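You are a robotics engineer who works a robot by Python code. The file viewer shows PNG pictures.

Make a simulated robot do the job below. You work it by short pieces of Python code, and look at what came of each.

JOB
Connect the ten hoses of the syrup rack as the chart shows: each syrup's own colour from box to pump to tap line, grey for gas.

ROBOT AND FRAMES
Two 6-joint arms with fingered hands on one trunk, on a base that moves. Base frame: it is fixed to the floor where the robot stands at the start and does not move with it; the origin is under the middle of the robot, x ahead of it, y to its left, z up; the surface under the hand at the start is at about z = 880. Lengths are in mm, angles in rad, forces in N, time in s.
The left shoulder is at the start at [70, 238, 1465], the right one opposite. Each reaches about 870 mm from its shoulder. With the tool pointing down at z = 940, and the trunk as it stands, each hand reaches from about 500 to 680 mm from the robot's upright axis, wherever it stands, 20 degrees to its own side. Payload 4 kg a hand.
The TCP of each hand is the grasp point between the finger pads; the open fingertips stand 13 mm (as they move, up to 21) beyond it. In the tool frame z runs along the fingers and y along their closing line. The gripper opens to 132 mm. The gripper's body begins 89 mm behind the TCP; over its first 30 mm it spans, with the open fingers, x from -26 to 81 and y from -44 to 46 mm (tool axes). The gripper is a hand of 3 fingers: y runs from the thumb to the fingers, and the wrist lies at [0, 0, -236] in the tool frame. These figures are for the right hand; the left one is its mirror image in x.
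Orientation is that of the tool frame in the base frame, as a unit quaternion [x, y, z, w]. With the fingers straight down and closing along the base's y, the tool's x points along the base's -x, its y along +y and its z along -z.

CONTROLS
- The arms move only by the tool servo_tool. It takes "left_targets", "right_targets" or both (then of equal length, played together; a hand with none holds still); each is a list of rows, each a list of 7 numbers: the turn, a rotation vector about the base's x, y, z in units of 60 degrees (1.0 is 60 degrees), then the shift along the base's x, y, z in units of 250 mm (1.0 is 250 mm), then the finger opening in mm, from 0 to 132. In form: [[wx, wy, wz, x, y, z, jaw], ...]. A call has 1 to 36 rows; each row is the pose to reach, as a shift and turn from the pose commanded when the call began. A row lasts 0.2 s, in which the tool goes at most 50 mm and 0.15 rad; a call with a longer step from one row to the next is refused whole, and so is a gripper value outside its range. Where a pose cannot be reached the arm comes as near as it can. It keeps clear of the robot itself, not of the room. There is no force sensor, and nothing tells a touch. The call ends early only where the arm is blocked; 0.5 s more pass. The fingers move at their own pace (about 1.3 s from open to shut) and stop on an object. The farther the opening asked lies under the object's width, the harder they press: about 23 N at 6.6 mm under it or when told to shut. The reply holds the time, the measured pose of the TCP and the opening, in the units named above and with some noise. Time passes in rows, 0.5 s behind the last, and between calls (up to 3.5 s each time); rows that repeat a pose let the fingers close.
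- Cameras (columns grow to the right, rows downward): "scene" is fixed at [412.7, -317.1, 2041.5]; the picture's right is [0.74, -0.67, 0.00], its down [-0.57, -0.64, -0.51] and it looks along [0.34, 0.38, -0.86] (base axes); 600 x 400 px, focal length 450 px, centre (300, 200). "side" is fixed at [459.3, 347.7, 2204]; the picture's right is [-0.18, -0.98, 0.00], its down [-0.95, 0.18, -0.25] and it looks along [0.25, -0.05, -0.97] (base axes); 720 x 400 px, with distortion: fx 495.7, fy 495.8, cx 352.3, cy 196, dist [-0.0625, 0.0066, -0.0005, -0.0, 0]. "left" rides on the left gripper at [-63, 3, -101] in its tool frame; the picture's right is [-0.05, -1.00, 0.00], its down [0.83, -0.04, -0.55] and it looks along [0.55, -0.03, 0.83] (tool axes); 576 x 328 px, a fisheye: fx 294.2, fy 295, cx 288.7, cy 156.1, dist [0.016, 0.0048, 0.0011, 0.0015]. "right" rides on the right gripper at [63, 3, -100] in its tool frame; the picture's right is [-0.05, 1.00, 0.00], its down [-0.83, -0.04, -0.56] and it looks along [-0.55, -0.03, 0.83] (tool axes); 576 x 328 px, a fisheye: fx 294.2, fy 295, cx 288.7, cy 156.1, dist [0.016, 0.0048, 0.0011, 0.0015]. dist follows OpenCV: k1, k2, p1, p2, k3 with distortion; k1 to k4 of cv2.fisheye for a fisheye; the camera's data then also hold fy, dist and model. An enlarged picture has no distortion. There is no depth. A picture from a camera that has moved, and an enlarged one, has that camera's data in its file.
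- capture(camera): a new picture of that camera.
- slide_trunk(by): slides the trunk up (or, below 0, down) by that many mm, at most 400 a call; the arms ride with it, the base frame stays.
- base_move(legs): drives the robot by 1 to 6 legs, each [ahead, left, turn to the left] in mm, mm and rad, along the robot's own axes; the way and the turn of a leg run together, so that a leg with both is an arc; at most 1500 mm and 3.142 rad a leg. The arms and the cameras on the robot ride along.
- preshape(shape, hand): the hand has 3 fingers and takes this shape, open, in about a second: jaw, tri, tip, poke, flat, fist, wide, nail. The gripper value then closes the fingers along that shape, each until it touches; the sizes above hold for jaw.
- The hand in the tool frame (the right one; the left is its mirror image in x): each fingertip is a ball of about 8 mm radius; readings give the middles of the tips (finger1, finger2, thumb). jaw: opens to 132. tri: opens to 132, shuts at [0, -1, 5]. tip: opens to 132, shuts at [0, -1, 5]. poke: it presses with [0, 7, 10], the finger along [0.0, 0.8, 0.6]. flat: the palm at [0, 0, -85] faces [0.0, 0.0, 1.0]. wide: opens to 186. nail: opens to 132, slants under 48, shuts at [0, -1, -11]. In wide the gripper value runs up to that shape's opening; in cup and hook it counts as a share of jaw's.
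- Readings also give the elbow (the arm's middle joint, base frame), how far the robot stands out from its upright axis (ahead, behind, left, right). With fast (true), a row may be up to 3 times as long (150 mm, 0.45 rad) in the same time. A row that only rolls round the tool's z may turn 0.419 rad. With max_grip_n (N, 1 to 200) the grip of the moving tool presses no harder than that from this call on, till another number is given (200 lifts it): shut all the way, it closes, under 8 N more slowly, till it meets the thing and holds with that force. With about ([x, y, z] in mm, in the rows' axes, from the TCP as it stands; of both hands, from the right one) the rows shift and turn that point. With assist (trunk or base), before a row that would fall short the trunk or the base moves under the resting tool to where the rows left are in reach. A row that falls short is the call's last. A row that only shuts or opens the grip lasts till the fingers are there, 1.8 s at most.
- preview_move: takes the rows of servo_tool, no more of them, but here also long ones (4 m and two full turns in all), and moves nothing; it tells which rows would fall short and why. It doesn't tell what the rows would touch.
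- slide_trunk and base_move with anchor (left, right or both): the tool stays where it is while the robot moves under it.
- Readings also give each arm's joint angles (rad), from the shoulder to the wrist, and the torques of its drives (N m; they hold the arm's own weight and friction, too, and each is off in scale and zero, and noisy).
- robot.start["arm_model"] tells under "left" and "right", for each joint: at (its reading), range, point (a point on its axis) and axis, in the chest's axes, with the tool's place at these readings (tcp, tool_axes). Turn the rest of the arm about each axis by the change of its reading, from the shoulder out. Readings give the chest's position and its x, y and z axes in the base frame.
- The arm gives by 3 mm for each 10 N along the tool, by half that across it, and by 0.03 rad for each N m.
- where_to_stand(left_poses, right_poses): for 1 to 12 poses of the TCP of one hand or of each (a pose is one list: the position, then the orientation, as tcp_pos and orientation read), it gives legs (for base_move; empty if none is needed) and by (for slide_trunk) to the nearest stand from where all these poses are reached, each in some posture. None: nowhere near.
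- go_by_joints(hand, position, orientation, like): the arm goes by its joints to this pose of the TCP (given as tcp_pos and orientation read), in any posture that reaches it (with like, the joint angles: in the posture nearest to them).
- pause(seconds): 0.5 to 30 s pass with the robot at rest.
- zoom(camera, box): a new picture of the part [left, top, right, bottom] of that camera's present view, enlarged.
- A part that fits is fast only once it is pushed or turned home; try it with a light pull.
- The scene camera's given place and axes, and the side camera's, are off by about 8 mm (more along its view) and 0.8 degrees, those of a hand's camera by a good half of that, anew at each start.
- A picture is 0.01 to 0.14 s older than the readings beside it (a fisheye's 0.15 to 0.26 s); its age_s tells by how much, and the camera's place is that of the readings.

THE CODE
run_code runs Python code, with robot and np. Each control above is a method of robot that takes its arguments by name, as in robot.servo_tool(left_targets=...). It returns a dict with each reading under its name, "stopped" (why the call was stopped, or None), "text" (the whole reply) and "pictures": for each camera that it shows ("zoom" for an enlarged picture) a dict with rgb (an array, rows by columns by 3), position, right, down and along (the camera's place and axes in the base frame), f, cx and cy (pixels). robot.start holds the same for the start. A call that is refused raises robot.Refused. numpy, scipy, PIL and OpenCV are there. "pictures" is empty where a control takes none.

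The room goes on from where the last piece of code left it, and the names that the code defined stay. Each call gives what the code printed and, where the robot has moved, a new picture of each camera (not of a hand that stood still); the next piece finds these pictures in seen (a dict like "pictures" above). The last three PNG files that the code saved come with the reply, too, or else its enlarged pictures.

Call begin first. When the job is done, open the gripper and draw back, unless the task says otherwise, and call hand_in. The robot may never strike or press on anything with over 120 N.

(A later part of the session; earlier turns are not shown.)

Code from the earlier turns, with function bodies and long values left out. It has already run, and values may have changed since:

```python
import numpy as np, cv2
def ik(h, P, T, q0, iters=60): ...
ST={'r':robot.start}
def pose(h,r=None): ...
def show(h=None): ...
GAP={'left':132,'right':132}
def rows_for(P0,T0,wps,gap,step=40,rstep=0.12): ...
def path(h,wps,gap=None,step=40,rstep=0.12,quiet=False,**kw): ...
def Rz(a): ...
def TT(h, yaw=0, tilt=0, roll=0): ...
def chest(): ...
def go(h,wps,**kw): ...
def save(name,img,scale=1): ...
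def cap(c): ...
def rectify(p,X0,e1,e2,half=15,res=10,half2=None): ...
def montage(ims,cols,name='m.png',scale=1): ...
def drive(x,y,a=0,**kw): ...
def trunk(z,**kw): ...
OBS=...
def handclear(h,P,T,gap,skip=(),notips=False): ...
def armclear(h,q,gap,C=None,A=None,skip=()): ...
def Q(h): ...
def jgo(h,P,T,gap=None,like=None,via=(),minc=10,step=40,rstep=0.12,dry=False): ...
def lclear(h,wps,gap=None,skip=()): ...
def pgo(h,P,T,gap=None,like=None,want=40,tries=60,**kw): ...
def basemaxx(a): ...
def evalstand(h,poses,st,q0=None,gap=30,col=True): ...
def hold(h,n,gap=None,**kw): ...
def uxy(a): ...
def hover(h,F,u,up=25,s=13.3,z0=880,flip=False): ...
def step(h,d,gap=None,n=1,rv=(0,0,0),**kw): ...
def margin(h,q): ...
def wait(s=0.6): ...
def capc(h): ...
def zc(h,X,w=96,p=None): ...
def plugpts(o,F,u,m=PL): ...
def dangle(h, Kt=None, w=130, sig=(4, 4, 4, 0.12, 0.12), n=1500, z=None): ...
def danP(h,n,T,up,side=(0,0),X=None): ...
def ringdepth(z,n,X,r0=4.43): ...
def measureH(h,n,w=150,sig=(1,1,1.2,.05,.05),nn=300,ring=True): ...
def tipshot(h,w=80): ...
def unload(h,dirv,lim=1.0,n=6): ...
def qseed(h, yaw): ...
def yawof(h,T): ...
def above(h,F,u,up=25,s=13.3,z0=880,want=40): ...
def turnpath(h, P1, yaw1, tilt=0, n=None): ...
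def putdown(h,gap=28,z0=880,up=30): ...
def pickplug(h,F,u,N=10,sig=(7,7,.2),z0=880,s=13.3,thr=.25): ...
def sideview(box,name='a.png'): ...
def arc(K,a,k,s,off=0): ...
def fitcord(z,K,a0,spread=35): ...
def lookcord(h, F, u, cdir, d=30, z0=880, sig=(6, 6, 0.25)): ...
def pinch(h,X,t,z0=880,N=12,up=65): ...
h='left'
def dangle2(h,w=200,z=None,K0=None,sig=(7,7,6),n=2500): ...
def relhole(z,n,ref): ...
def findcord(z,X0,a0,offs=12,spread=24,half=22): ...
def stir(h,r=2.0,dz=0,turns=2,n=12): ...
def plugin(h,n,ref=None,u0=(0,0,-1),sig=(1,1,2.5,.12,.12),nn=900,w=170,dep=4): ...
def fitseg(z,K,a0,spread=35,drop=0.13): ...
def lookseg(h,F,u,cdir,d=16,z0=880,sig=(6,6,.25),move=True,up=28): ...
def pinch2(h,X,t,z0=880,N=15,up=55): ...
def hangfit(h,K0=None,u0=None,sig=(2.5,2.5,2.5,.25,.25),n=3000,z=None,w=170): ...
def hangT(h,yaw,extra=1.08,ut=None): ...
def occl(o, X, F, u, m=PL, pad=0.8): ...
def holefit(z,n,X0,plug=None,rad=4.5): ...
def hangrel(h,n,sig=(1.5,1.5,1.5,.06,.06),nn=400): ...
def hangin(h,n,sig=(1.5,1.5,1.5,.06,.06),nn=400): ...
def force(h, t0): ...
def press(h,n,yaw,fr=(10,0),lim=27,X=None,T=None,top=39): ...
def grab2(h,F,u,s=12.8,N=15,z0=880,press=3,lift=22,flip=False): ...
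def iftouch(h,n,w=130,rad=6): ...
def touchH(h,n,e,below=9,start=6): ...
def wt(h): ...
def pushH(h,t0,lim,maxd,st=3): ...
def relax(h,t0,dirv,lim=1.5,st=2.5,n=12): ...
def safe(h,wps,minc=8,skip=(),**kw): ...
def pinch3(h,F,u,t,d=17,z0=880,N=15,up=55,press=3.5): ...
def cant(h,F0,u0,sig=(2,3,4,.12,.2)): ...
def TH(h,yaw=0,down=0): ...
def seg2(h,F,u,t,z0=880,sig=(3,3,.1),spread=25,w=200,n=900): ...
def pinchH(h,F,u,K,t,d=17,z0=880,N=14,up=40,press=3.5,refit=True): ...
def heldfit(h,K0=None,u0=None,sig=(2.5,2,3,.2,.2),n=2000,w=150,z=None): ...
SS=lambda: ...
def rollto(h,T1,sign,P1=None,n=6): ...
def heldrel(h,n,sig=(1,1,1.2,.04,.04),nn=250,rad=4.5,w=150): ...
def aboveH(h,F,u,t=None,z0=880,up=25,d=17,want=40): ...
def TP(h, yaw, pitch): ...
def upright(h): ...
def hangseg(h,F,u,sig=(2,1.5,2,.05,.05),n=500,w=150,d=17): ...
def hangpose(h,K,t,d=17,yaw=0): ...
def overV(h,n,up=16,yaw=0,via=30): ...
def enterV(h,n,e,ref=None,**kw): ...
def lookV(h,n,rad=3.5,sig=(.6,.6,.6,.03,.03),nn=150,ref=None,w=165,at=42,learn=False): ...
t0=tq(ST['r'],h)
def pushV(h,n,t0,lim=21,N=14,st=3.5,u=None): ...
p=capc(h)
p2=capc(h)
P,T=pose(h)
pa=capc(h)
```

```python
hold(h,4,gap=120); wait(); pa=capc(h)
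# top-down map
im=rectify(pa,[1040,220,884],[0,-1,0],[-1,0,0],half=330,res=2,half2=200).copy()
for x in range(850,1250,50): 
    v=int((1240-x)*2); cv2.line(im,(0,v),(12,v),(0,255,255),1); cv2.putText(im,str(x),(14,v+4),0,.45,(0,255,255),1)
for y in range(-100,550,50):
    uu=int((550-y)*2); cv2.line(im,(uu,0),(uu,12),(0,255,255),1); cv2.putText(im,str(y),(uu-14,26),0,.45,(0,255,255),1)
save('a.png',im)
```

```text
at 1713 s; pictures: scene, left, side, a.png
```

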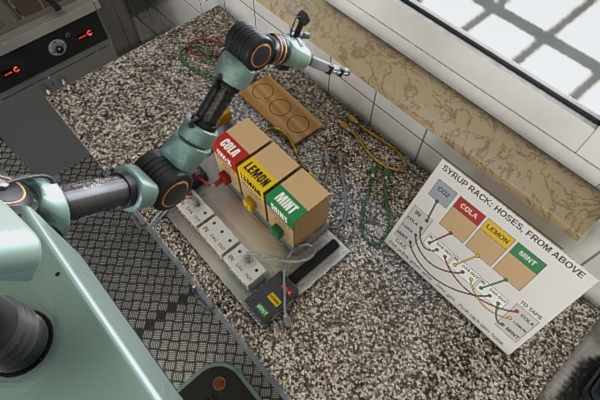

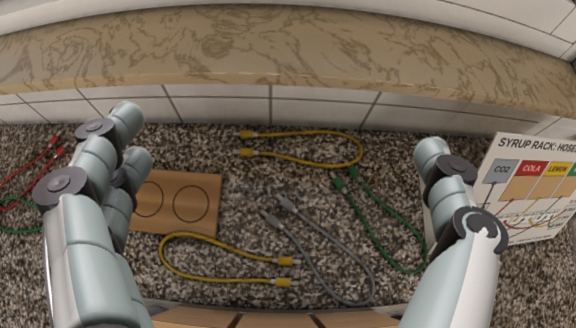

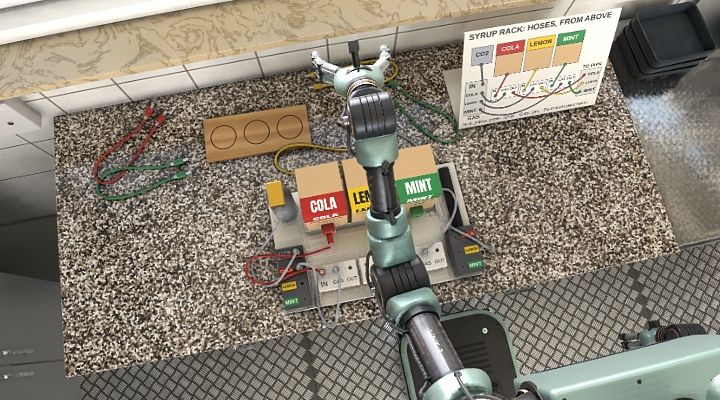

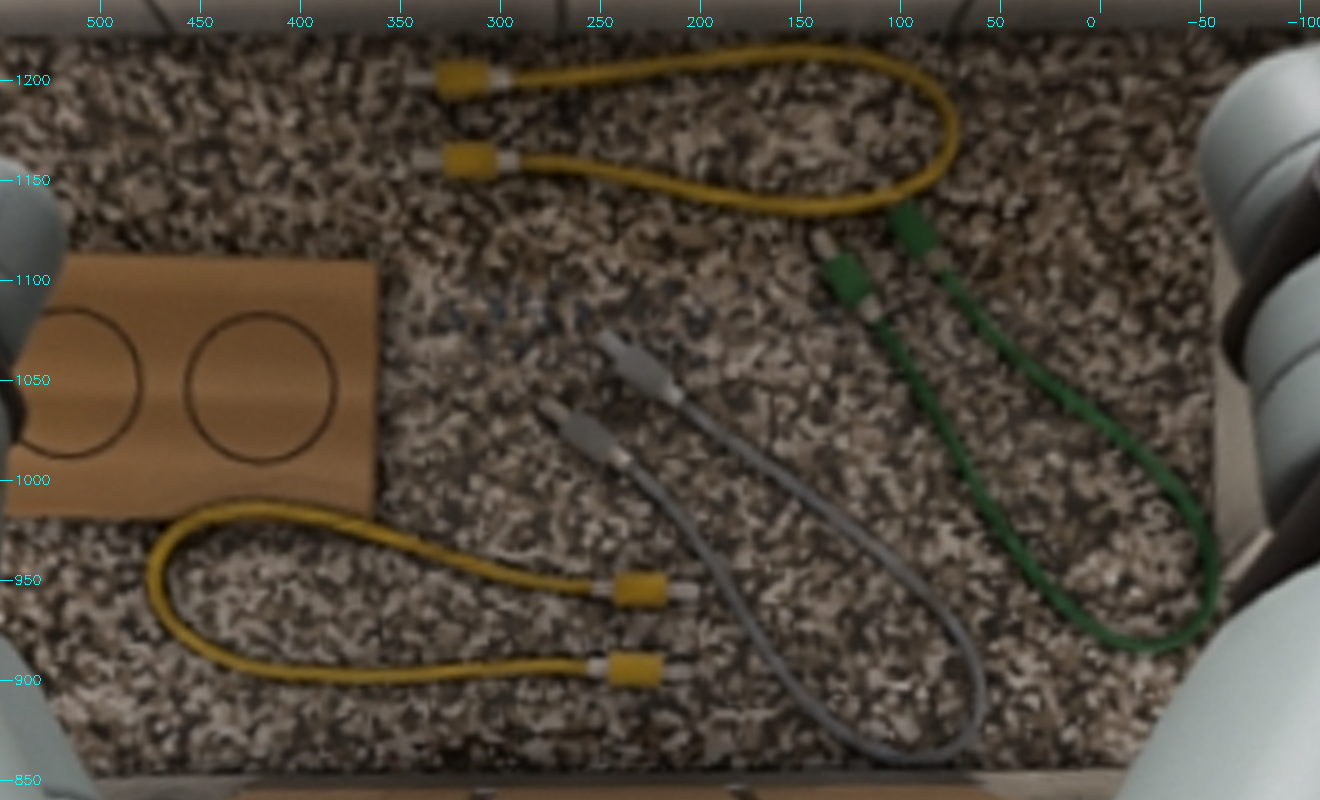

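```python
OBS['wall']=([1220,-2000,0],[1500,2000,3000]); OBS['loops']=([560,20,880],[790,110,1010]); OBS['loopsL']=([560,380,880],[735,600,1010])
def search(h,poses,yaws,yaw0,zs=(1400,1340,1280,1220,1160,1100),dys=(-250,-180,-110,-40,30,100),top=5,back=(0,),q0=None):
    W=np.mean([np.array(P)-236*T[:,2] for P,T in poses],0); out=[]
    for a in yaws:
        sh=Rz(a)@np.array([66,238,0])
        for b in back:
          for dy in dys:
            for z in zs:
                st=np.array([basemaxx(a)+8-b,W[1]+dy-sh[1],a,z])
                if np.linalg.norm(W-sh-[st[0],st[1],z-15])>635: continue
                q=np.array([.9,max(.2,np.radians(-a)),0,.7,.5,-1.5,np.clip(np.radians(yaw0-a*.3)-1.57,-2.9,2.9)]) if q0 is None else q0
                m,qs=evalstand(h,poses,st,q); out.append((m,st,qs))
    out.sort(key=lambda t:-t[0])
    for m,st,qs in out[:top]: print(round(m,2),st.round(),None if qs is None else [np.round(q,2).tolist() for q in (qs[0],qs[-1])])
    return out
for name,X,yw in (('green',[930,15,884],60),('grey',[935,80,884],42),('yellowB',[947,270,884],-90)):
    Pq,Tq=hover(h,np.array(X,float),uxy(yw),0,0); print(name,handclear(h,Pq+[0,0,20],Tq,17,skip=('counter',)))
    search(h,[(Pq,Tq),(Pq+[0,0,70],Tq)],(-30,-40,-50,-60),yw,top=4)
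```

```text
green (4.5, 'cabinet', [-12.0, 16.0, 4.0])
0.19 [ 170. -197.  -50. 1400.] [[0.17, 0.97, 0.0, 0.68, 1.03, -1.25, -0.39], [-0.07, 1.18, 0.0, 0.97, 1.28, -1.3, -0.22]]
0.14 [ 176. -338.  -30. 1220.] [[0.78, 0.88, 0.0, 0.72, 0.59, -1.7, -0.62], [0.86, 0.92, 0.0, 0.81, 0.57, -1.86, -0.61]]
0.14 [ 170. -375.  -40. 1220.] [[0.42, 1.21, 0.0, 0.66, 1.02, -1.57, -0.66], [0.44, 1.31, 0.0, 0.76, 1.08, -1.69, -0.61]]
0.14 [ 170. -305.  -40. 1280.] [[0.36, 1.08, 0.0, 0.79, 0.97, -1.51, -0.5], [0.31, 1.21, 0.0, 0.93, 1.1, -1.62, -0.42]]
grey (4.5, 'cabinet', [-12.0, 16.0, 4.0])
0.06 [ 170. -132.  -50. 1400.] [[0.23, 0.96, 0.0, 0.63, 1.0, -1.25, -0.74], [-0.02, 1.16, 0.0, 0.94, 1.24, -1.32, -0.56]]
0.05 [ 176.   48.  -60. 1400.] [[0.07, 0.95, 0.0, 0.92, 1.02, -1.28, -0.33], [-0.1, 1.16, 0.0, 1.15, 1.23, -1.32, -0.18]]
0.05 [ 170.  -30.  -40. 1400.] [[0.73, 0.58, 0.0, 0.46, 0.44, -1.31, -0.68], [0.6, 0.66, 0.0, 0.85, 0.53, -1.57, -0.56]]
0.04 [ 170. -100.  -40. 1400.] [[0.67, 0.69, 0.0, 0.44, 0.55, -1.29, -0.78], [0.51, 0.79, 0.0, 0.84, 0.67, -1.53, -0.63]]
yellowB (4.5, 'cabinet', [-12.0, 16.0, 4.0])
0.1 [ 176.  168.  -60. 1400.] [[-0.03, 1.04, 0.0, 0.82, 1.19, -1.2, -2.78], [-0.35, 1.32, 0.0, 1.07, 1.53, -1.14, -2.63]]
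0.06 [ 176.  238.  -60. 1400.] [[0.16, 0.93, 0.0, 0.82, 0.97, -1.29, -2.7], [-0.01, 1.12, 0.0, 1.08, 1.17, -1.36, -2.55]]
0.06 [ 170.  268.  -50. 1400.] [[0.69, 0.63, 0.0, 0.48, 0.49, -1.31, -2.84], [0.56, 0.71, 0.0, 0.86, 0.59, -1.56, -2.71]]
0.05 [ 170.  198.  -50. 1400.] [[0.52, 0.75, 0.0, 0.6, 0.65, -1.33, -2.88], [0.4, 0.86, 0.0, 0.92, 0.78, -1.52, -2.74]]
at 1713 s; pictures: none, as the robot has not moved
```

```python
print(OBS.get('cabinet'),[(a,round(basemaxx(a))) for a in (0,-20,-40,-60,-80)])
def detail(h,poses,st,q0):
    m,qs=evalstand(h,poses,st,q0,col=False)
    if qs is None: return None
    C=np.array([st[0],st[1],st[3]],float); A=Rz(st[2])
    return round(m,2),min((armclear(h,q,17,C,A,skip=('counter','cabinet','tray')) for q in qs),key=lambda t:t[0])
for name,X,yw in (('green',[930,15,884],60),('grey',[935,80,884],42),('grey2',[912,63,884],15)):
    Pq,Tq=hover(h,np.array(X,float),uxy(yw),0,0); print(name); poses=[(Pq,Tq),(Pq+[0,0,50],Tq)]
    out=search(h,poses,(-40,-50,-60),yw,zs=(1440,1410,1380,1350,1320),dys=(-200,-160,-120,-80,-40,0,40),top=0)
    for m,st_,qs in out[:4]: print(round(m,2),st_.round(),np.round(qs[0],2).tolist(),detail(h,poses,st_,qs[0]))
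```

```text
([497, -600, 0], [1230, 1100, 880]) [(0, 223), (-20, 181), (-40, 162), (-60, 168), (-80, 199)]
green
0.23 [ 176. -167.  -60. 1440.] [-0.12, 1.03, 0.0, 0.63, 1.33, -1.06, -0.39] (np.float64(0.23), (24.0, 'chart1', [-12.0, 48.0, -38.0]))
0.22 [ 170. -247.  -50. 1380.] [0.08, 1.06, 0.0, 0.66, 1.18, -1.23, -0.47] (np.float64(0.22), (24.0, 'chart1', [-12.0, 48.0, -38.0]))
0.21 [ 176. -127.  -60. 1440.] [-0.08, 1.0, 0.0, 0.71, 1.24, -1.1, -0.27] (np.float64(0.27), (24.0, 'chart1', [-12.0, 48.0, -38.0]))
0.19 [ 170. -207.  -50. 1410.] [0.22, 0.95, 0.0, 0.59, 1.01, -1.22, -0.46] (np.float64(0.19), (24.0, 'chart1', [-12.0, 48.0, -38.0]))
grey
0.13 [ 176. -102.  -60. 1440.] [-0.06, 1.01, 0.0, 0.57, 1.3, -1.08, -0.74] (np.float64(0.17), (23.7, 'boxes', 'arm7'))
0.12 [ 176.  -62.  -60. 1440.] [-0.03, 0.99, 0.0, 0.66, 1.21, -1.1, -0.62] (np.float64(0.26), (22.5, 'boxes', 'arm7'))
0.11 [ 176.  -62.  -60. 1410.] [-0.19, 1.09, 0.0, 0.83, 1.33, -1.11, -0.52] (np.float64(0.14), (21.8, 'boxes', 'arm7'))
0.11 [ 176.  -22.  -60. 1440.] [0.03, 0.95, 0.0, 0.71, 1.11, -1.14, -0.54] (np.float64(0.31), (21.0, 'boxes', 'arm7'))
grey2
0.14 [ 176. -119.  -60. 1440.] [-0.31, 1.07, 0.0, 0.81, 1.43, -1.01, -1.06] (np.float64(0.14), (3.2, 'boxes', [-63.0, 3.0, -105.0]))
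0.13 [ 176.  -79.  -60. 1440.] [-0.24, 1.04, 0.0, 0.87, 1.31, -1.05, -0.96] (np.float64(0.19), (3.2, 'boxes', [-63.0, 3.0, -105.0]))
0.13 [ 176. -199.  -60. 1440.] [-0.29, 1.07, 0.0, 0.53, 1.58, -1.0, -1.37] (np.float64(0.13), (3.2, 'boxes', [-63.0, 3.0, -105.0]))
0.13 [ 176. -159.  -60. 1440.] [-0.34, 1.08, 0.0, 0.7, 1.52, -0.99, -1.2] (np.float64(0.13), (3.2, 'boxes', [-63.0, 3.0, -105.0]))
at 1713 s; pictures: none, as the robot has not moved
```

```python
hold(h,3,gap=17); capc(h)
pgo(h,np.array([800,260,1180.]),TP(h,75,45),like=qseed(h,75))
drive(110,-127,0); drive(110,-127,-60); drive(172,-127,-60); trunk(1440); wait(); show()
X0=np.array([930,15,884.]); P,T=hover(h,X0,uxy(60),0,0); qg=np.array([-0.08,1.0,0,0.71,1.24,-1.1,-0.27])
w=jgo(h,P+[-15,-10,75],T,like=qg,dry=True)
```

```text
base [113.8, -128.8, 0.013] None
base [108.5, -124.7, -1.037] None
base [171.0, -130.6, -1.038] None
left P [ 725.  -489.2 1132.7] x [0.93, 0.321, 0.181] z [0.35, -0.616, -0.706] gap 16.8 q [0.18, 0.28, 0.0, 2.02, 0.25, -1.4, -0.15]
right P [-160.7 -394.7  695.1] x [-0.509, 0.861, 0.003] z [-0.001, 0.003, -1.0] gap 40.0 q [-0.72, 0.44, 0.0, 1.32, 0.57, -0.63, -1.75]
base [170.7, -130.6, -1.038] chest [169.6, -129.2, 1440.2] t 1728.2 stopped None
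jgo [-0.52, 1.32, 0.0, 1.11, 1.6, -1.0, -0.03] clear (3.7, 'counter', [-0.0, -16.0, 4.0]) 19
at 1728 s; pictures: scene, right, left, side
```

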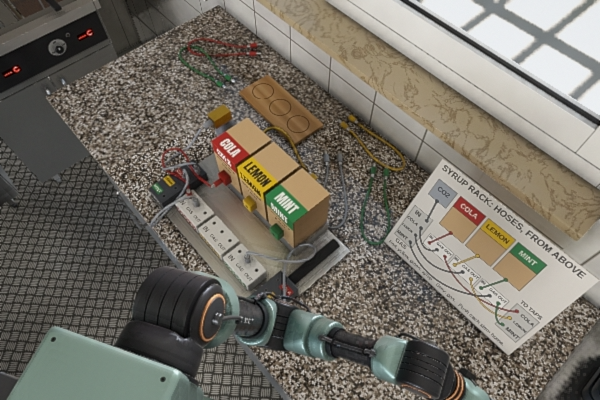

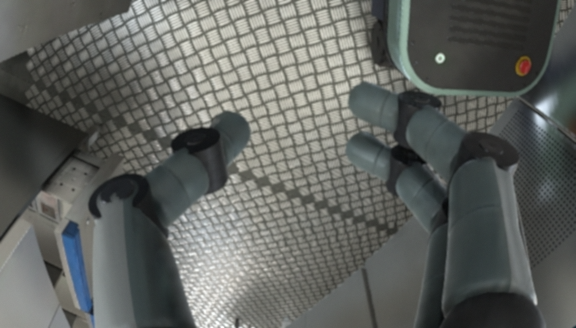

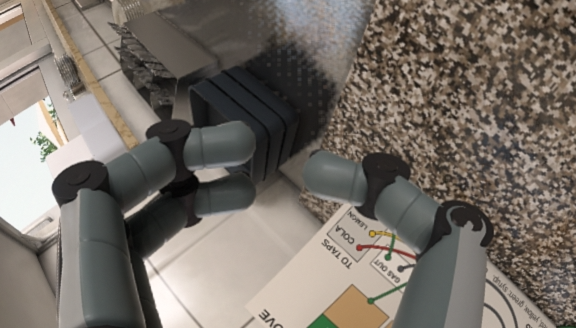

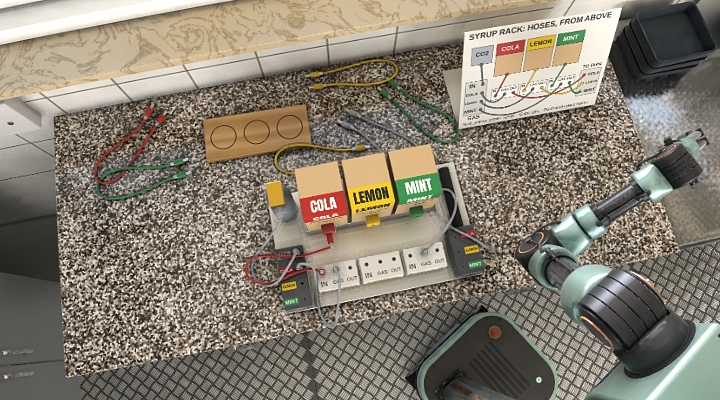

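```python
def simpath(h,wps,gap=None,skip=('counter','cabinet','tray'),verbose=True):
    P0,T0=pose(h); C,A=chest(); q=Q(h); m=9; cl=(1e9,); jump=0
    for P,T,g in rows_for(P0,T0,wps,GAP[h] if gap is None else gap,20,.08):
        q2,e,er=ik(h,A.T@(P-C),A.T@T,q,30)
        if e>1 or er>.01: print('no IK at',P); return None
        jump=max(jump,np.abs(q2-q).max()); q=q2; m=min(m,margin(h,q)); cl=min(cl,armclear(h,q,g,skip=skip),key=lambda t:t[0])
    if verbose: print('simpath margin',round(m,2),'jump',round(jump,2),'clear',cl,'end',np.round(q,2).tolist())
    return m,cl[0]
capc(h)
wps=[([830,-380,990],TT(h,30,0)),([880,-200,965],TT(h,45,0)),([885,-60,955],TT(h,60,0)),([925,10,945],TT(h,60,0)),(P+[0,0,28],T)]
r=simpath(h,wps); assert r and r[0]>0 and r[1]>8
go(h,wps,step=25); wait()
z=zc(h,X0,220); X,t,sc,im=findcord(z,X0,60); save('a.png',im); show(h)
```

```text
simpath margin 0.15 jump 0.14 clear (8.7, 'chart1', [-12.0, 33.0, -10.0]) end [-0.13, 1.07, 0.0, 0.8, 1.29, -1.13, -0.23]
findcord [935.6  11.8 884. ] 50 0.41
left P [931.2  14.4 904.2] x [0.502, 0.865, 0.001] z [0.0, 0.0, -1.0] gap 16.8 q [-0.18, 1.08, 0.0, 0.84, 1.31, -1.12, -0.21]
base [170.7, -130.6, -1.038] chest [171.3, -127.8, 1441.7] t 1735.2 stopped None
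at 1735 s; pictures: scene, left, side, a.png
```

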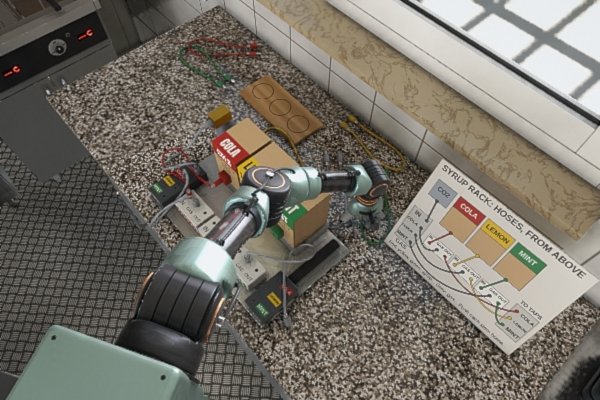

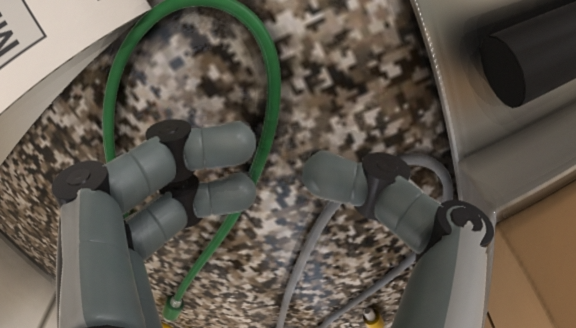

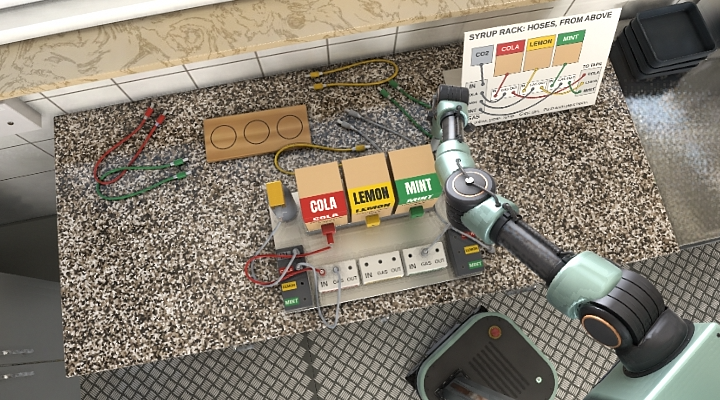

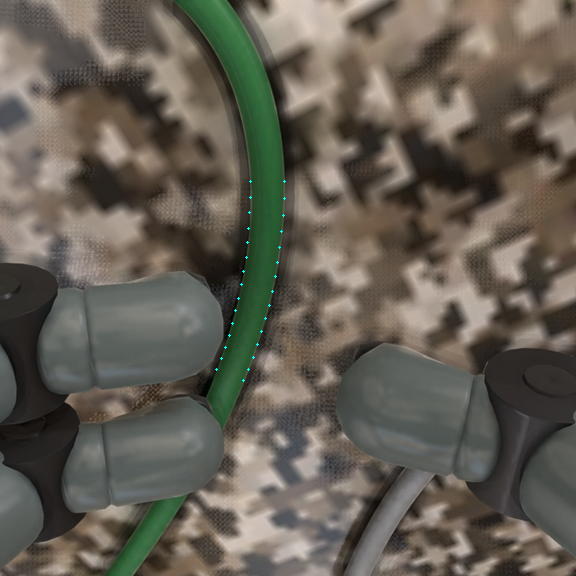

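```python
def cordgrab(h,X,t,N=7,z0=880,press=3,lift=25):
    P,T=hover(h,X,t,0,0,z0); go(h,[(P+[0,0,8],T)],step=8); path(h,[(P-[0,0,press],T)],step=5); capc(h); zd=pose(h)[0][2]
    r=hold(h,7,gap=0,max_grip_n=N); r=step(h,[0,0,lift],n=4); print('down at',round(zd,1),r[h+'_fingertips'])
cordgrab(h,X,t,lift=35); capc(h)
wps=[([895,-15,930],TT(h,50,0)),([850,-70,935],TT(h,50,0)),([790,-170,915],TT(h,50,0))]
r=simpath(h,wps); assert r and r[0]>-.1 and r[1]>5
go(h,wps,step=15); show(h)
```

```text
down at 876.6 [[-11.8, 5.0, -9.4], [12.7, 4.9, -10.6], [0.0, -12.2, -10.4]]
simpath margin 0.16 jump 0.13 clear (6.4, 'chart1', [-12.0, 45.0, -38.0]) end [-0.23, 0.9, 0.0, 1.57, 0.9, -1.34, 0.34]
left P [ 790.8 -169.7  916. ] x [0.643, 0.765, 0.002] z [0.002, 0.001, -1.0] gap 0.0 q [-0.25, 0.92, 0.0, 1.59, 0.92, -1.33, 0.35]
base [170.7, -130.6, -1.038] chest [170.1, -127.9, 1441.1] t 1745.0 stopped None
at 1745 s; pictures: scene, left, side
```

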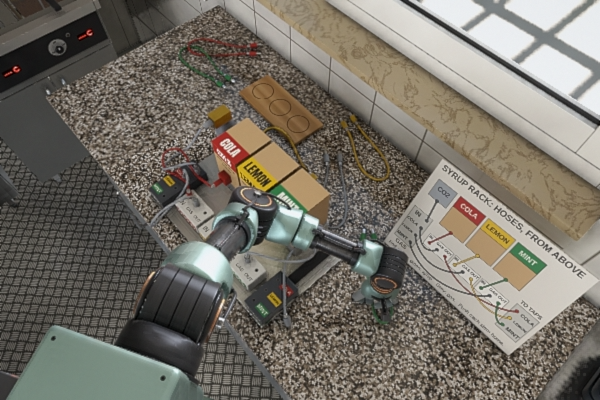

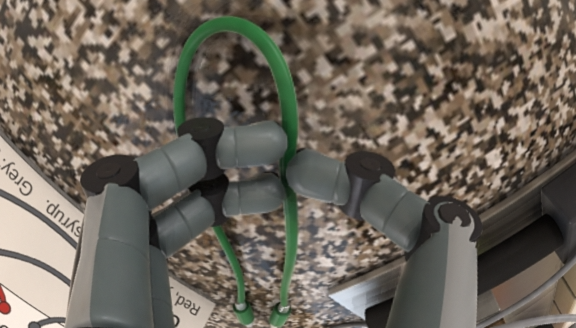

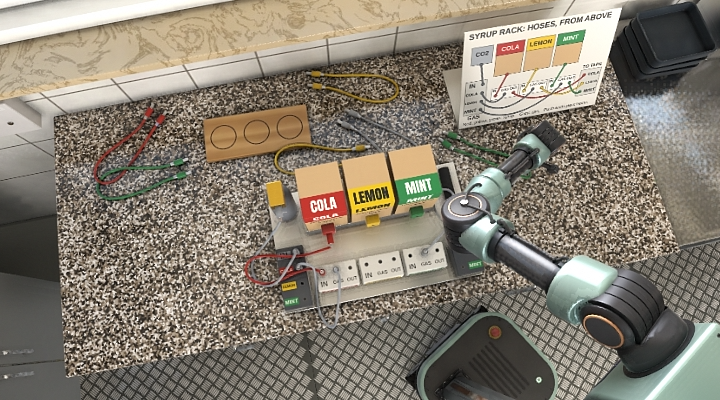

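```python
wps=[([720,-330,905],TT(h,50,0)),([640,-450,895],TT(h,40,0))]
r=simpath(h,wps); assert r and r[0]>-.1 and r[1]>5
go(h,wps,step=20); putdown(h,gap=19,up=70); wait(.5)
drive(171,-40,-60); wait(); capc(h); print(pose(h)[0])
X0=np.array([935,80,884.]); P,T=hover(h,X0,uxy(42),0,0)
wps=[([800,-250,965],TT(h,42,0)),([878,-70,960],TT(h,42,0)),([920,15,955],TT(h,42,0)),(P+[0,0,60],T),(P+[0,0,28],T)]
r=simpath(h,wps); assert r and r[0]>-.05 and r[1]>6
go(h,wps,step=25); wait()
z=zc(h,X0,220); X,t,sc,im=findcord(z,X0,42); save('a.png',im); show(h)
```

```text
simpath margin 0.13 jump 0.08 clear (96.2, 'loops', 'arm3') end [0.34, 0.01, 0.0, 1.27, 0.01, -1.61, 0.16]
base [171.4, -38.7, -1.04] None
[ 644.3 -360.3  947.3]
simpath margin 0.18 jump 0.08 clear (15.8, 'chart1', [12.0, 34.0, -10.0]) end [-0.06, 1.03, 0.0, 0.8, 1.2, -1.16, -0.51]
findcord [937.3  77.5 884. ] 40 0.51
left P [934.   77.6 903.9] x [0.741, 0.671, -0.005] z [-0.005, -0.001, -1.0] gap 19.3 q [-0.11, 1.05, 0.0, 0.86, 1.23, -1.16, -0.47]
base [171.4, -39.0, -1.04] chest [173.2, -39.8, 1439.3] t 1763.6 stopped None
at 1764 s; pictures: scene, right, left, side, a.png
```

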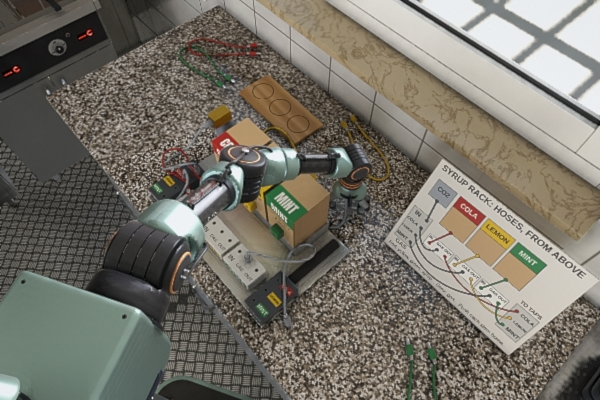

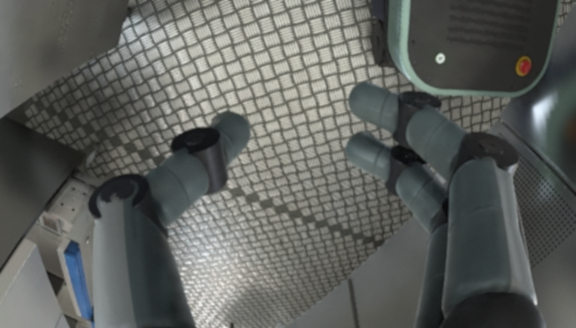

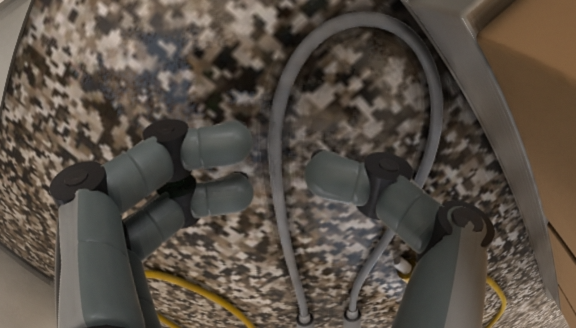

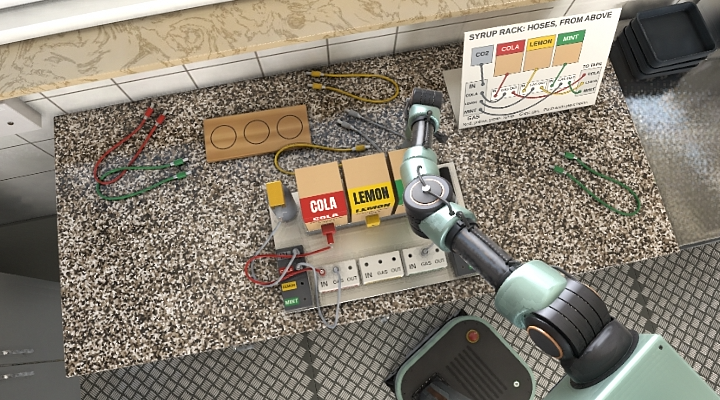

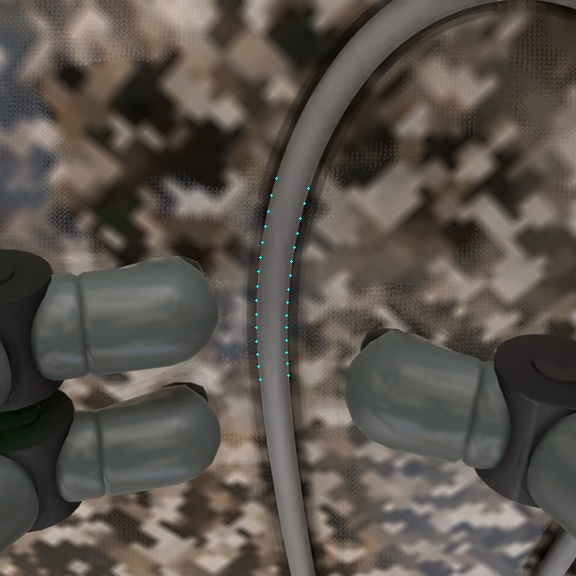

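```python
import inspect
import re
src={}
for i in ['']+[str(k) for k in range(2,26)]:
    s=open(f'/workdir/runs/start0/lib{i}.py').read()
    for m in re.finditer(r'^def (\w+)\(.*?(?=^\S|\Z)',s,re.S|re.M):
        src[m.group(1)]=m.group(0)
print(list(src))
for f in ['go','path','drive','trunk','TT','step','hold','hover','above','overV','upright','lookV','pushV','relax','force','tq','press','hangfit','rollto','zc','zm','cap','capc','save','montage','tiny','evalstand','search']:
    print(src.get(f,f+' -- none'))
```

```text
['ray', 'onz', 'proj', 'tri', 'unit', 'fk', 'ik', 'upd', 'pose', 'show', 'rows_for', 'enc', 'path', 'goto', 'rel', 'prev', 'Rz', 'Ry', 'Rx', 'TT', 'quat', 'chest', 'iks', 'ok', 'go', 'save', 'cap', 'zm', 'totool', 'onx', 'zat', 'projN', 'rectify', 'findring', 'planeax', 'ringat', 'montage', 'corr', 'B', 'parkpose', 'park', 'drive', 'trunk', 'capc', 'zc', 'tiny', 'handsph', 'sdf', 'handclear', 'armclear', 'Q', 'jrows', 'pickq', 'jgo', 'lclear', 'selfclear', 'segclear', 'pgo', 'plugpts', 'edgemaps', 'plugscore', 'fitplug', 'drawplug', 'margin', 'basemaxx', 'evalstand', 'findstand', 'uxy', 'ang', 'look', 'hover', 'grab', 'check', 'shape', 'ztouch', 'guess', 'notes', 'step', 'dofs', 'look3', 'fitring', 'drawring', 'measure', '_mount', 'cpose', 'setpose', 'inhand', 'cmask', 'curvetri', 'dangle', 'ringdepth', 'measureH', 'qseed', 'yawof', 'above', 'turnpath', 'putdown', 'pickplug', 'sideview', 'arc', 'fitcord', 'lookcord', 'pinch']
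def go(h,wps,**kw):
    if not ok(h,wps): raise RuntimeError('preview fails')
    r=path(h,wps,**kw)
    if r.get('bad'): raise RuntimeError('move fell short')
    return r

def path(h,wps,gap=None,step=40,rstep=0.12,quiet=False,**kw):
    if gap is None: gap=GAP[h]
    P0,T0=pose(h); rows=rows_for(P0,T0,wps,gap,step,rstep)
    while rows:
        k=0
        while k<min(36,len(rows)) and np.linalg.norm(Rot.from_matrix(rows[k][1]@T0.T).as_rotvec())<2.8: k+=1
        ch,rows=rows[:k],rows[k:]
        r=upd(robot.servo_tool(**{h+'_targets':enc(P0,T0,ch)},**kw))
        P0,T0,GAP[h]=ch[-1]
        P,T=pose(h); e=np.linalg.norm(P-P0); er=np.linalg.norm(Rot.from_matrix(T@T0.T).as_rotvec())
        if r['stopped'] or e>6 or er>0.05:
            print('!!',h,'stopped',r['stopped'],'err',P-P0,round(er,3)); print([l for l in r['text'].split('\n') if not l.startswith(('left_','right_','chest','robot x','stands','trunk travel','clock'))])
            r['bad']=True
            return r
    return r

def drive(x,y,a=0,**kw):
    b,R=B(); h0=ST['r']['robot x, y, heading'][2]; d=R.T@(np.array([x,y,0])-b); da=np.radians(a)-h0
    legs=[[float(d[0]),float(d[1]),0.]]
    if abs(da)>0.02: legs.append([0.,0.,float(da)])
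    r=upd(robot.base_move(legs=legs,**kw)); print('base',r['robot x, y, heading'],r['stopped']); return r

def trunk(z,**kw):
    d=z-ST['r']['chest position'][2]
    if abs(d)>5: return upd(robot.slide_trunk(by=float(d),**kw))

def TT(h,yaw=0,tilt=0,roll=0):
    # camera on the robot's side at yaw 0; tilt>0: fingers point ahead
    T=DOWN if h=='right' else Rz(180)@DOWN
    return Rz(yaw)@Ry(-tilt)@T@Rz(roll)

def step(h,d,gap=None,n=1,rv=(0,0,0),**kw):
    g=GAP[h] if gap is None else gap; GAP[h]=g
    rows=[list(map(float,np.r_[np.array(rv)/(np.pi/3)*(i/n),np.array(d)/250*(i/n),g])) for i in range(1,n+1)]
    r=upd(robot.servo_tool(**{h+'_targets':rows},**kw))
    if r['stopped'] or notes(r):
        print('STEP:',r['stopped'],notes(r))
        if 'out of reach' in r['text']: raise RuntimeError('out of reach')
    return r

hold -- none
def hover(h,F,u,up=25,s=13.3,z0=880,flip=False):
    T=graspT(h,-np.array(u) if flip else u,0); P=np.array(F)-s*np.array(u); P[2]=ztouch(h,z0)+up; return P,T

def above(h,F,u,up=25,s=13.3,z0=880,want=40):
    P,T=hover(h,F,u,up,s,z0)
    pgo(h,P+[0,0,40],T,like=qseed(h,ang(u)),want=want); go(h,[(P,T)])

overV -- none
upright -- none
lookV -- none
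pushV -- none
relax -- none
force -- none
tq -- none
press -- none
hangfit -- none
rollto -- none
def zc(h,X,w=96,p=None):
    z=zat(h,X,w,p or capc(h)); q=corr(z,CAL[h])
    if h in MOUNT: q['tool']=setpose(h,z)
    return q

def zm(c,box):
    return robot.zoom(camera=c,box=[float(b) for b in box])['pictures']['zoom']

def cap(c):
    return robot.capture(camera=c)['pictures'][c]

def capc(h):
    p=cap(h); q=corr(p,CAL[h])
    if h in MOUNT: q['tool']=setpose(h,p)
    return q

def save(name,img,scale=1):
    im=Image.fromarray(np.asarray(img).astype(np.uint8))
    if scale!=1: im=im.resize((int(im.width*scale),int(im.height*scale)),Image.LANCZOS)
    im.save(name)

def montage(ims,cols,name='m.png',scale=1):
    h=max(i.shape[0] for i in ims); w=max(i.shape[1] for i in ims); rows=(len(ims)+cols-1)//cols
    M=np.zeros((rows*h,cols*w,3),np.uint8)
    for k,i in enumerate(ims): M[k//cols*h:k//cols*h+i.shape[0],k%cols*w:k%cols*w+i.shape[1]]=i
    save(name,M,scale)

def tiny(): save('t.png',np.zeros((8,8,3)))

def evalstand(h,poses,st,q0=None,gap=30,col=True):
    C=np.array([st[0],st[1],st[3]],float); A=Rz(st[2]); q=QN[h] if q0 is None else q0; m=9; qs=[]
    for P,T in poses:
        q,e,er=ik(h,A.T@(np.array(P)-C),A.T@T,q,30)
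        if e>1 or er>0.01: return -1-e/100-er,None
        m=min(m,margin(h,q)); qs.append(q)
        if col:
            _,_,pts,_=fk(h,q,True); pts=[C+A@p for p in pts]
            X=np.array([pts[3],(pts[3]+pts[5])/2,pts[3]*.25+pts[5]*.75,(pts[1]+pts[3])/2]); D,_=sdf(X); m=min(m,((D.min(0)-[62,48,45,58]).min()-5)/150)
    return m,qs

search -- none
at 1764 s; pictures: none, as the robot has not moved
```

```python
print(pose(h),ST['r']['robot x, y, heading'],X,t)
save('a.png',cap('side')['rgb'],2); save('b.png',cap('scene')['rgb'],2); save('c.png',cap('left')['rgb'],1.5)
```

```text
(array([934. ,  77.6, 903.9]), array([[ 0.7,  0.7, -0. ],
       [ 0.7, -0.7, -0. ],
       [-0. , -0. , -1. ]])) [171.4, -39.0, -1.04] [937.3  77.5 884. ] [0.8 0.6 0. ]
at 1764 s; pictures: a.png, b.png, c.png
```

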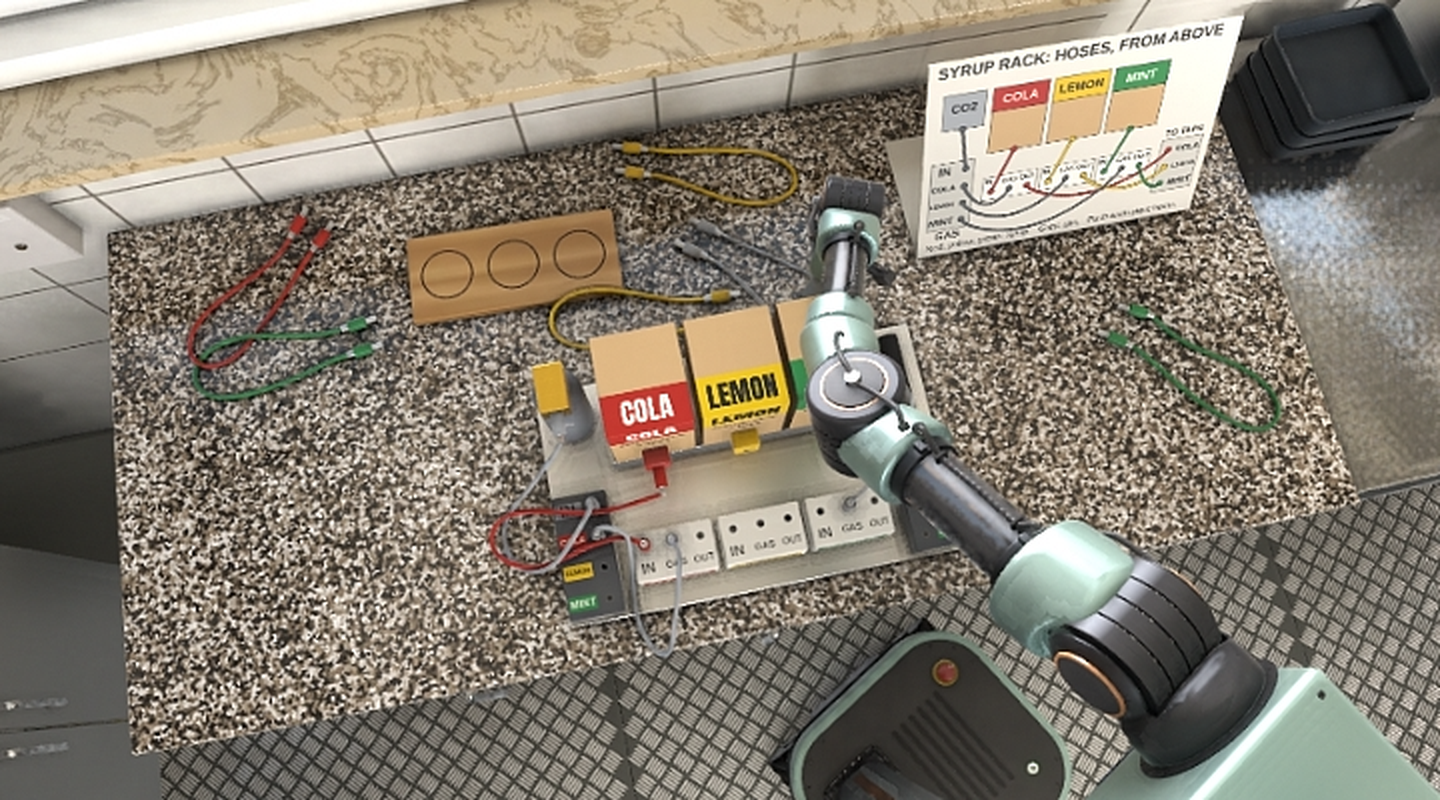

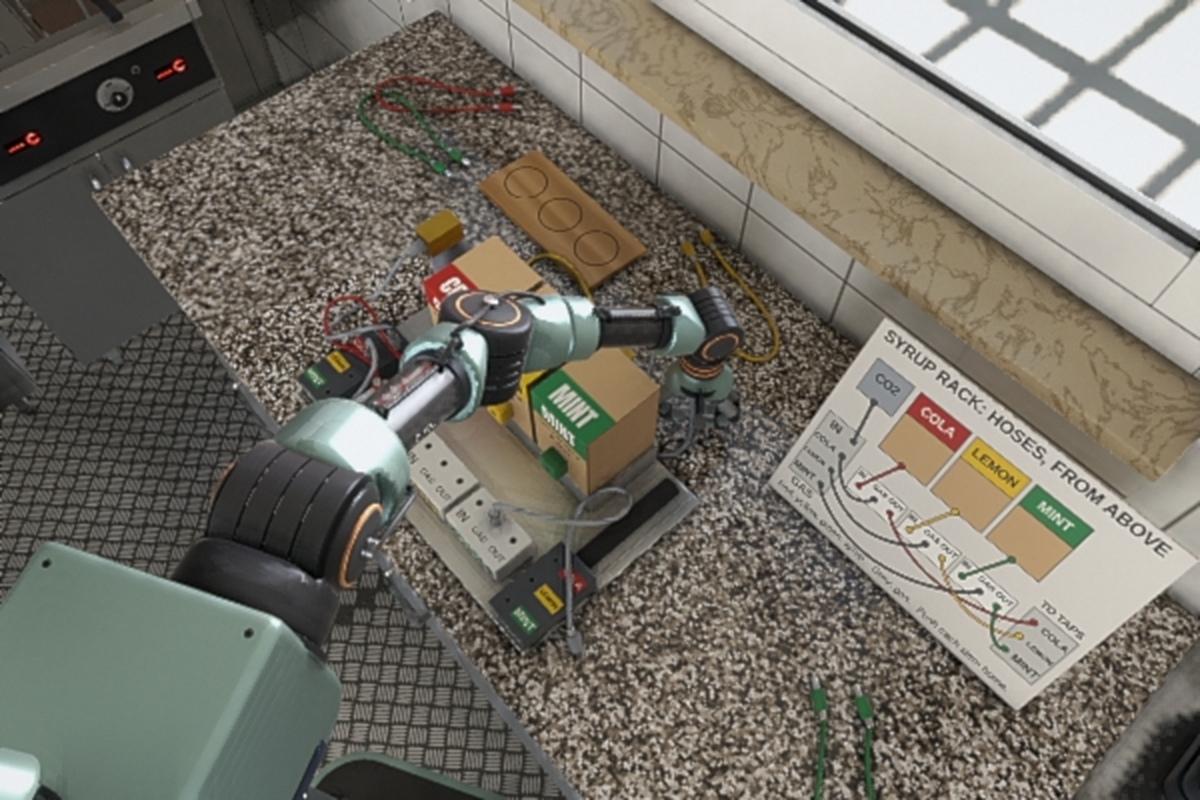

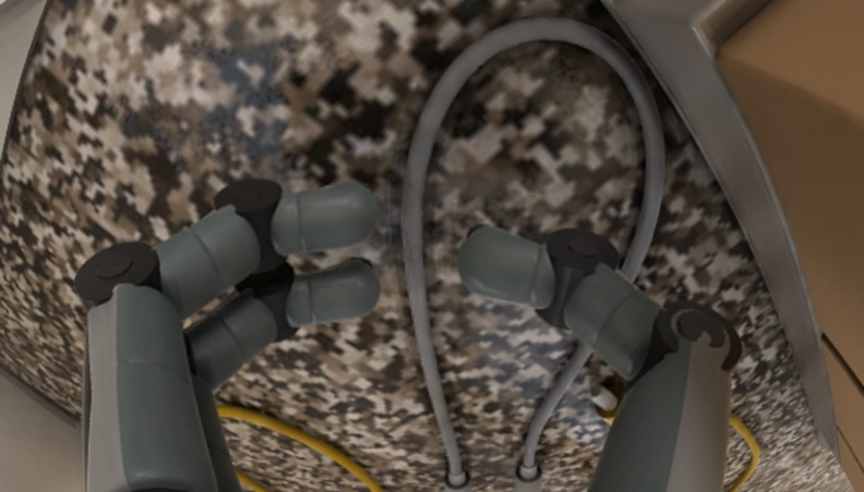

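```python
cordgrab(h,X,t,lift=35)
P,T=pose(h); print(P,yawof(h,T) if 'yawof' in globals() else '')
wps=[([920,15,930],TT(h,45,0)),([885,-30,935],TT(h,48,0)),([850,-75,935],TT(h,45,0)),([790,-170,915],TT(h,35,0))]
print(simpath(h,wps), lclear(h,wps))
save('c.png',cap('left')['rgb'],1.5)
```

```text
down at 874.9 [[-12.7, 5.1, -11.0], [11.7, 6.2, -11.8], [0.0, -11.6, -11.8]]
[937.9  76.8 907.4] 39.623587245810896
simpath margin 0.4 jump 0.09 clear (16.2, 'chart1', [-12.0, 45.0, -38.0]) end [0.07, 0.62, 0.0, 1.45, 0.62, -1.55, 0.01]
(np.float64(0.40134864293853556), 16.2) (16.1, 'chart1', [-12.0, 45.0, -38.0])
at 1769 s; pictures: scene, left, side, c.png
```

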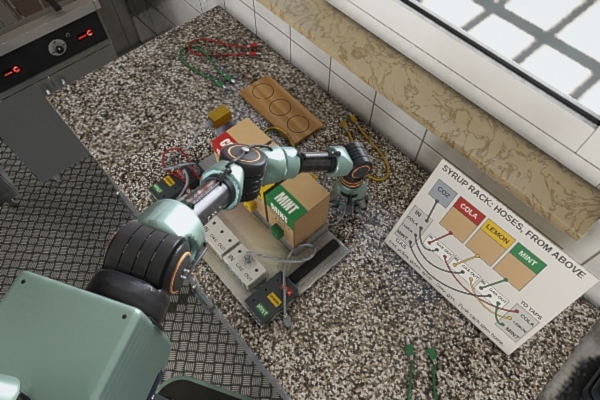

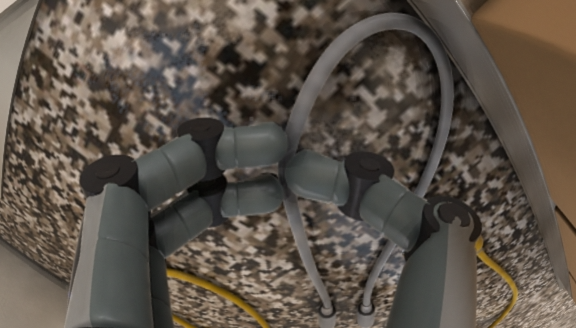

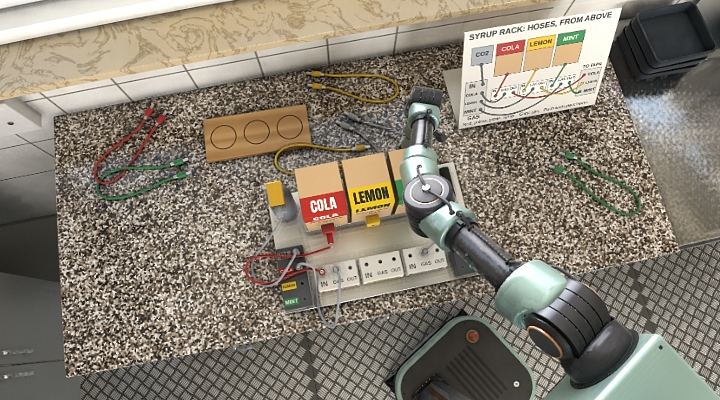

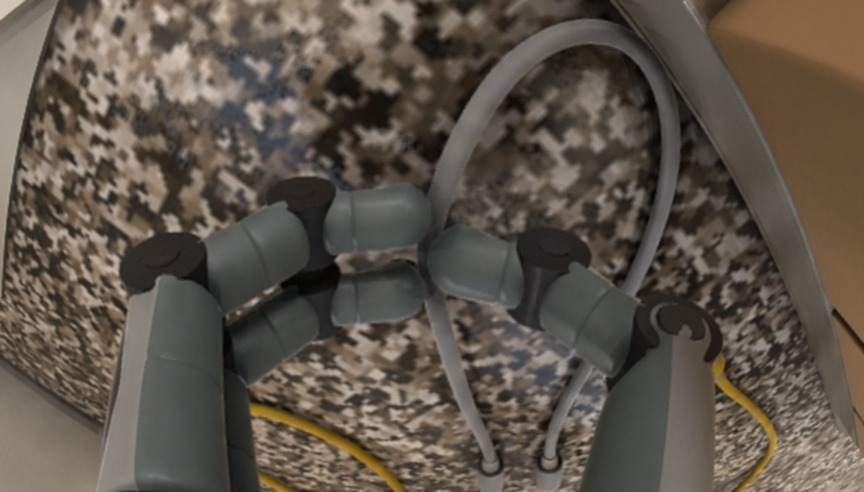

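```python
go(h,wps,step=15)
wps=[([740,-240,915],TT(h,40,0)),([640,-300,915],TT(h,40,0))]
print(simpath(h,wps), lclear(h,wps))
save('c.png',cap('left')['rgb'],1.5); z=sideview([400,60,700,300])
```

```text
simpath margin 0.22 jump 0.06 clear (75.2, 'loops', 'arm3') end [0.15, 0.1, 0.0, 1.58, 0.1, -1.73, 0.16]
(np.float64(0.21506608857009266), 75.2) (22.5, 'counter', [12.0, 8.0, 4.0])
at 1774 s; pictures: scene, left, side, c.png, a.png
```

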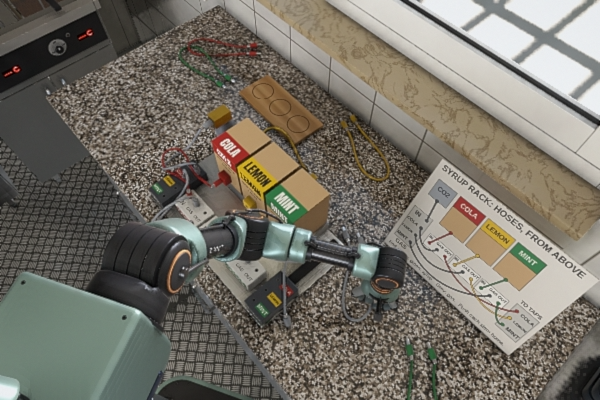

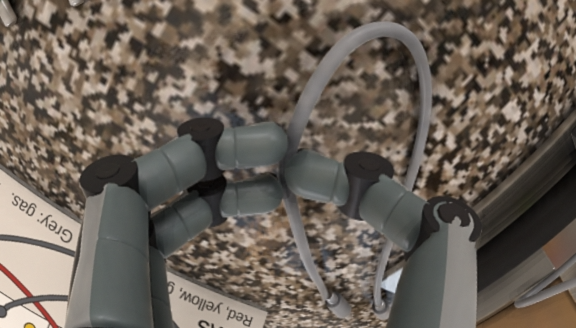

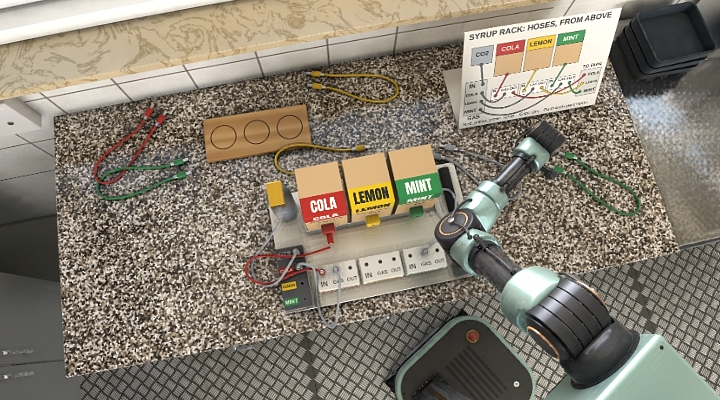

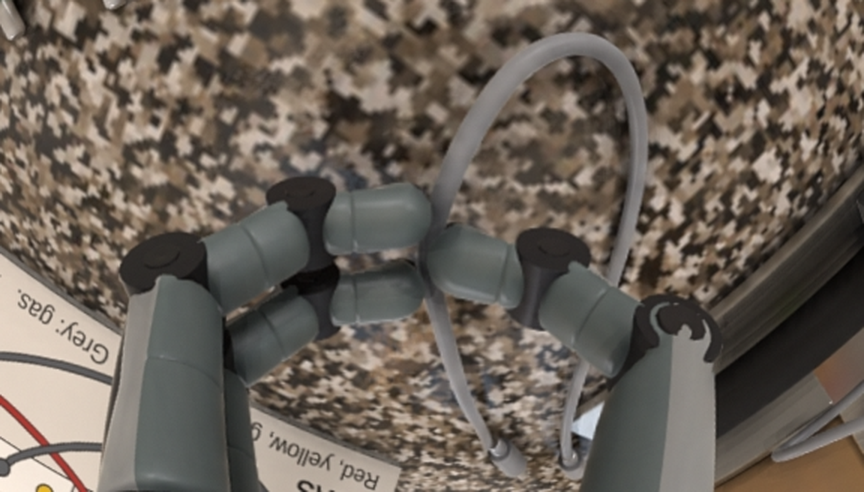

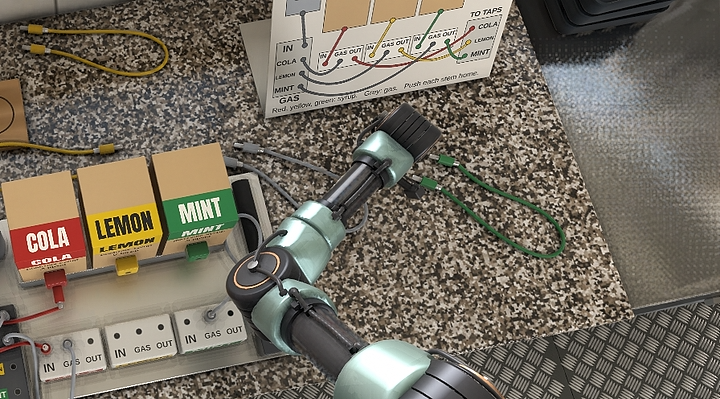

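```python
wps=[([740,-240,915],TT(h,42,0)),([650,-305,910],TT(h,42,0))]
go(h,wps,step=15); putdown(h,gap=26,up=60)
save('c.png',cap('left')['rgb'],1.5); z=sideview([400,60,700,300])
```

```text
at 1782 s; pictures: scene, left, side, c.png, a.png
```

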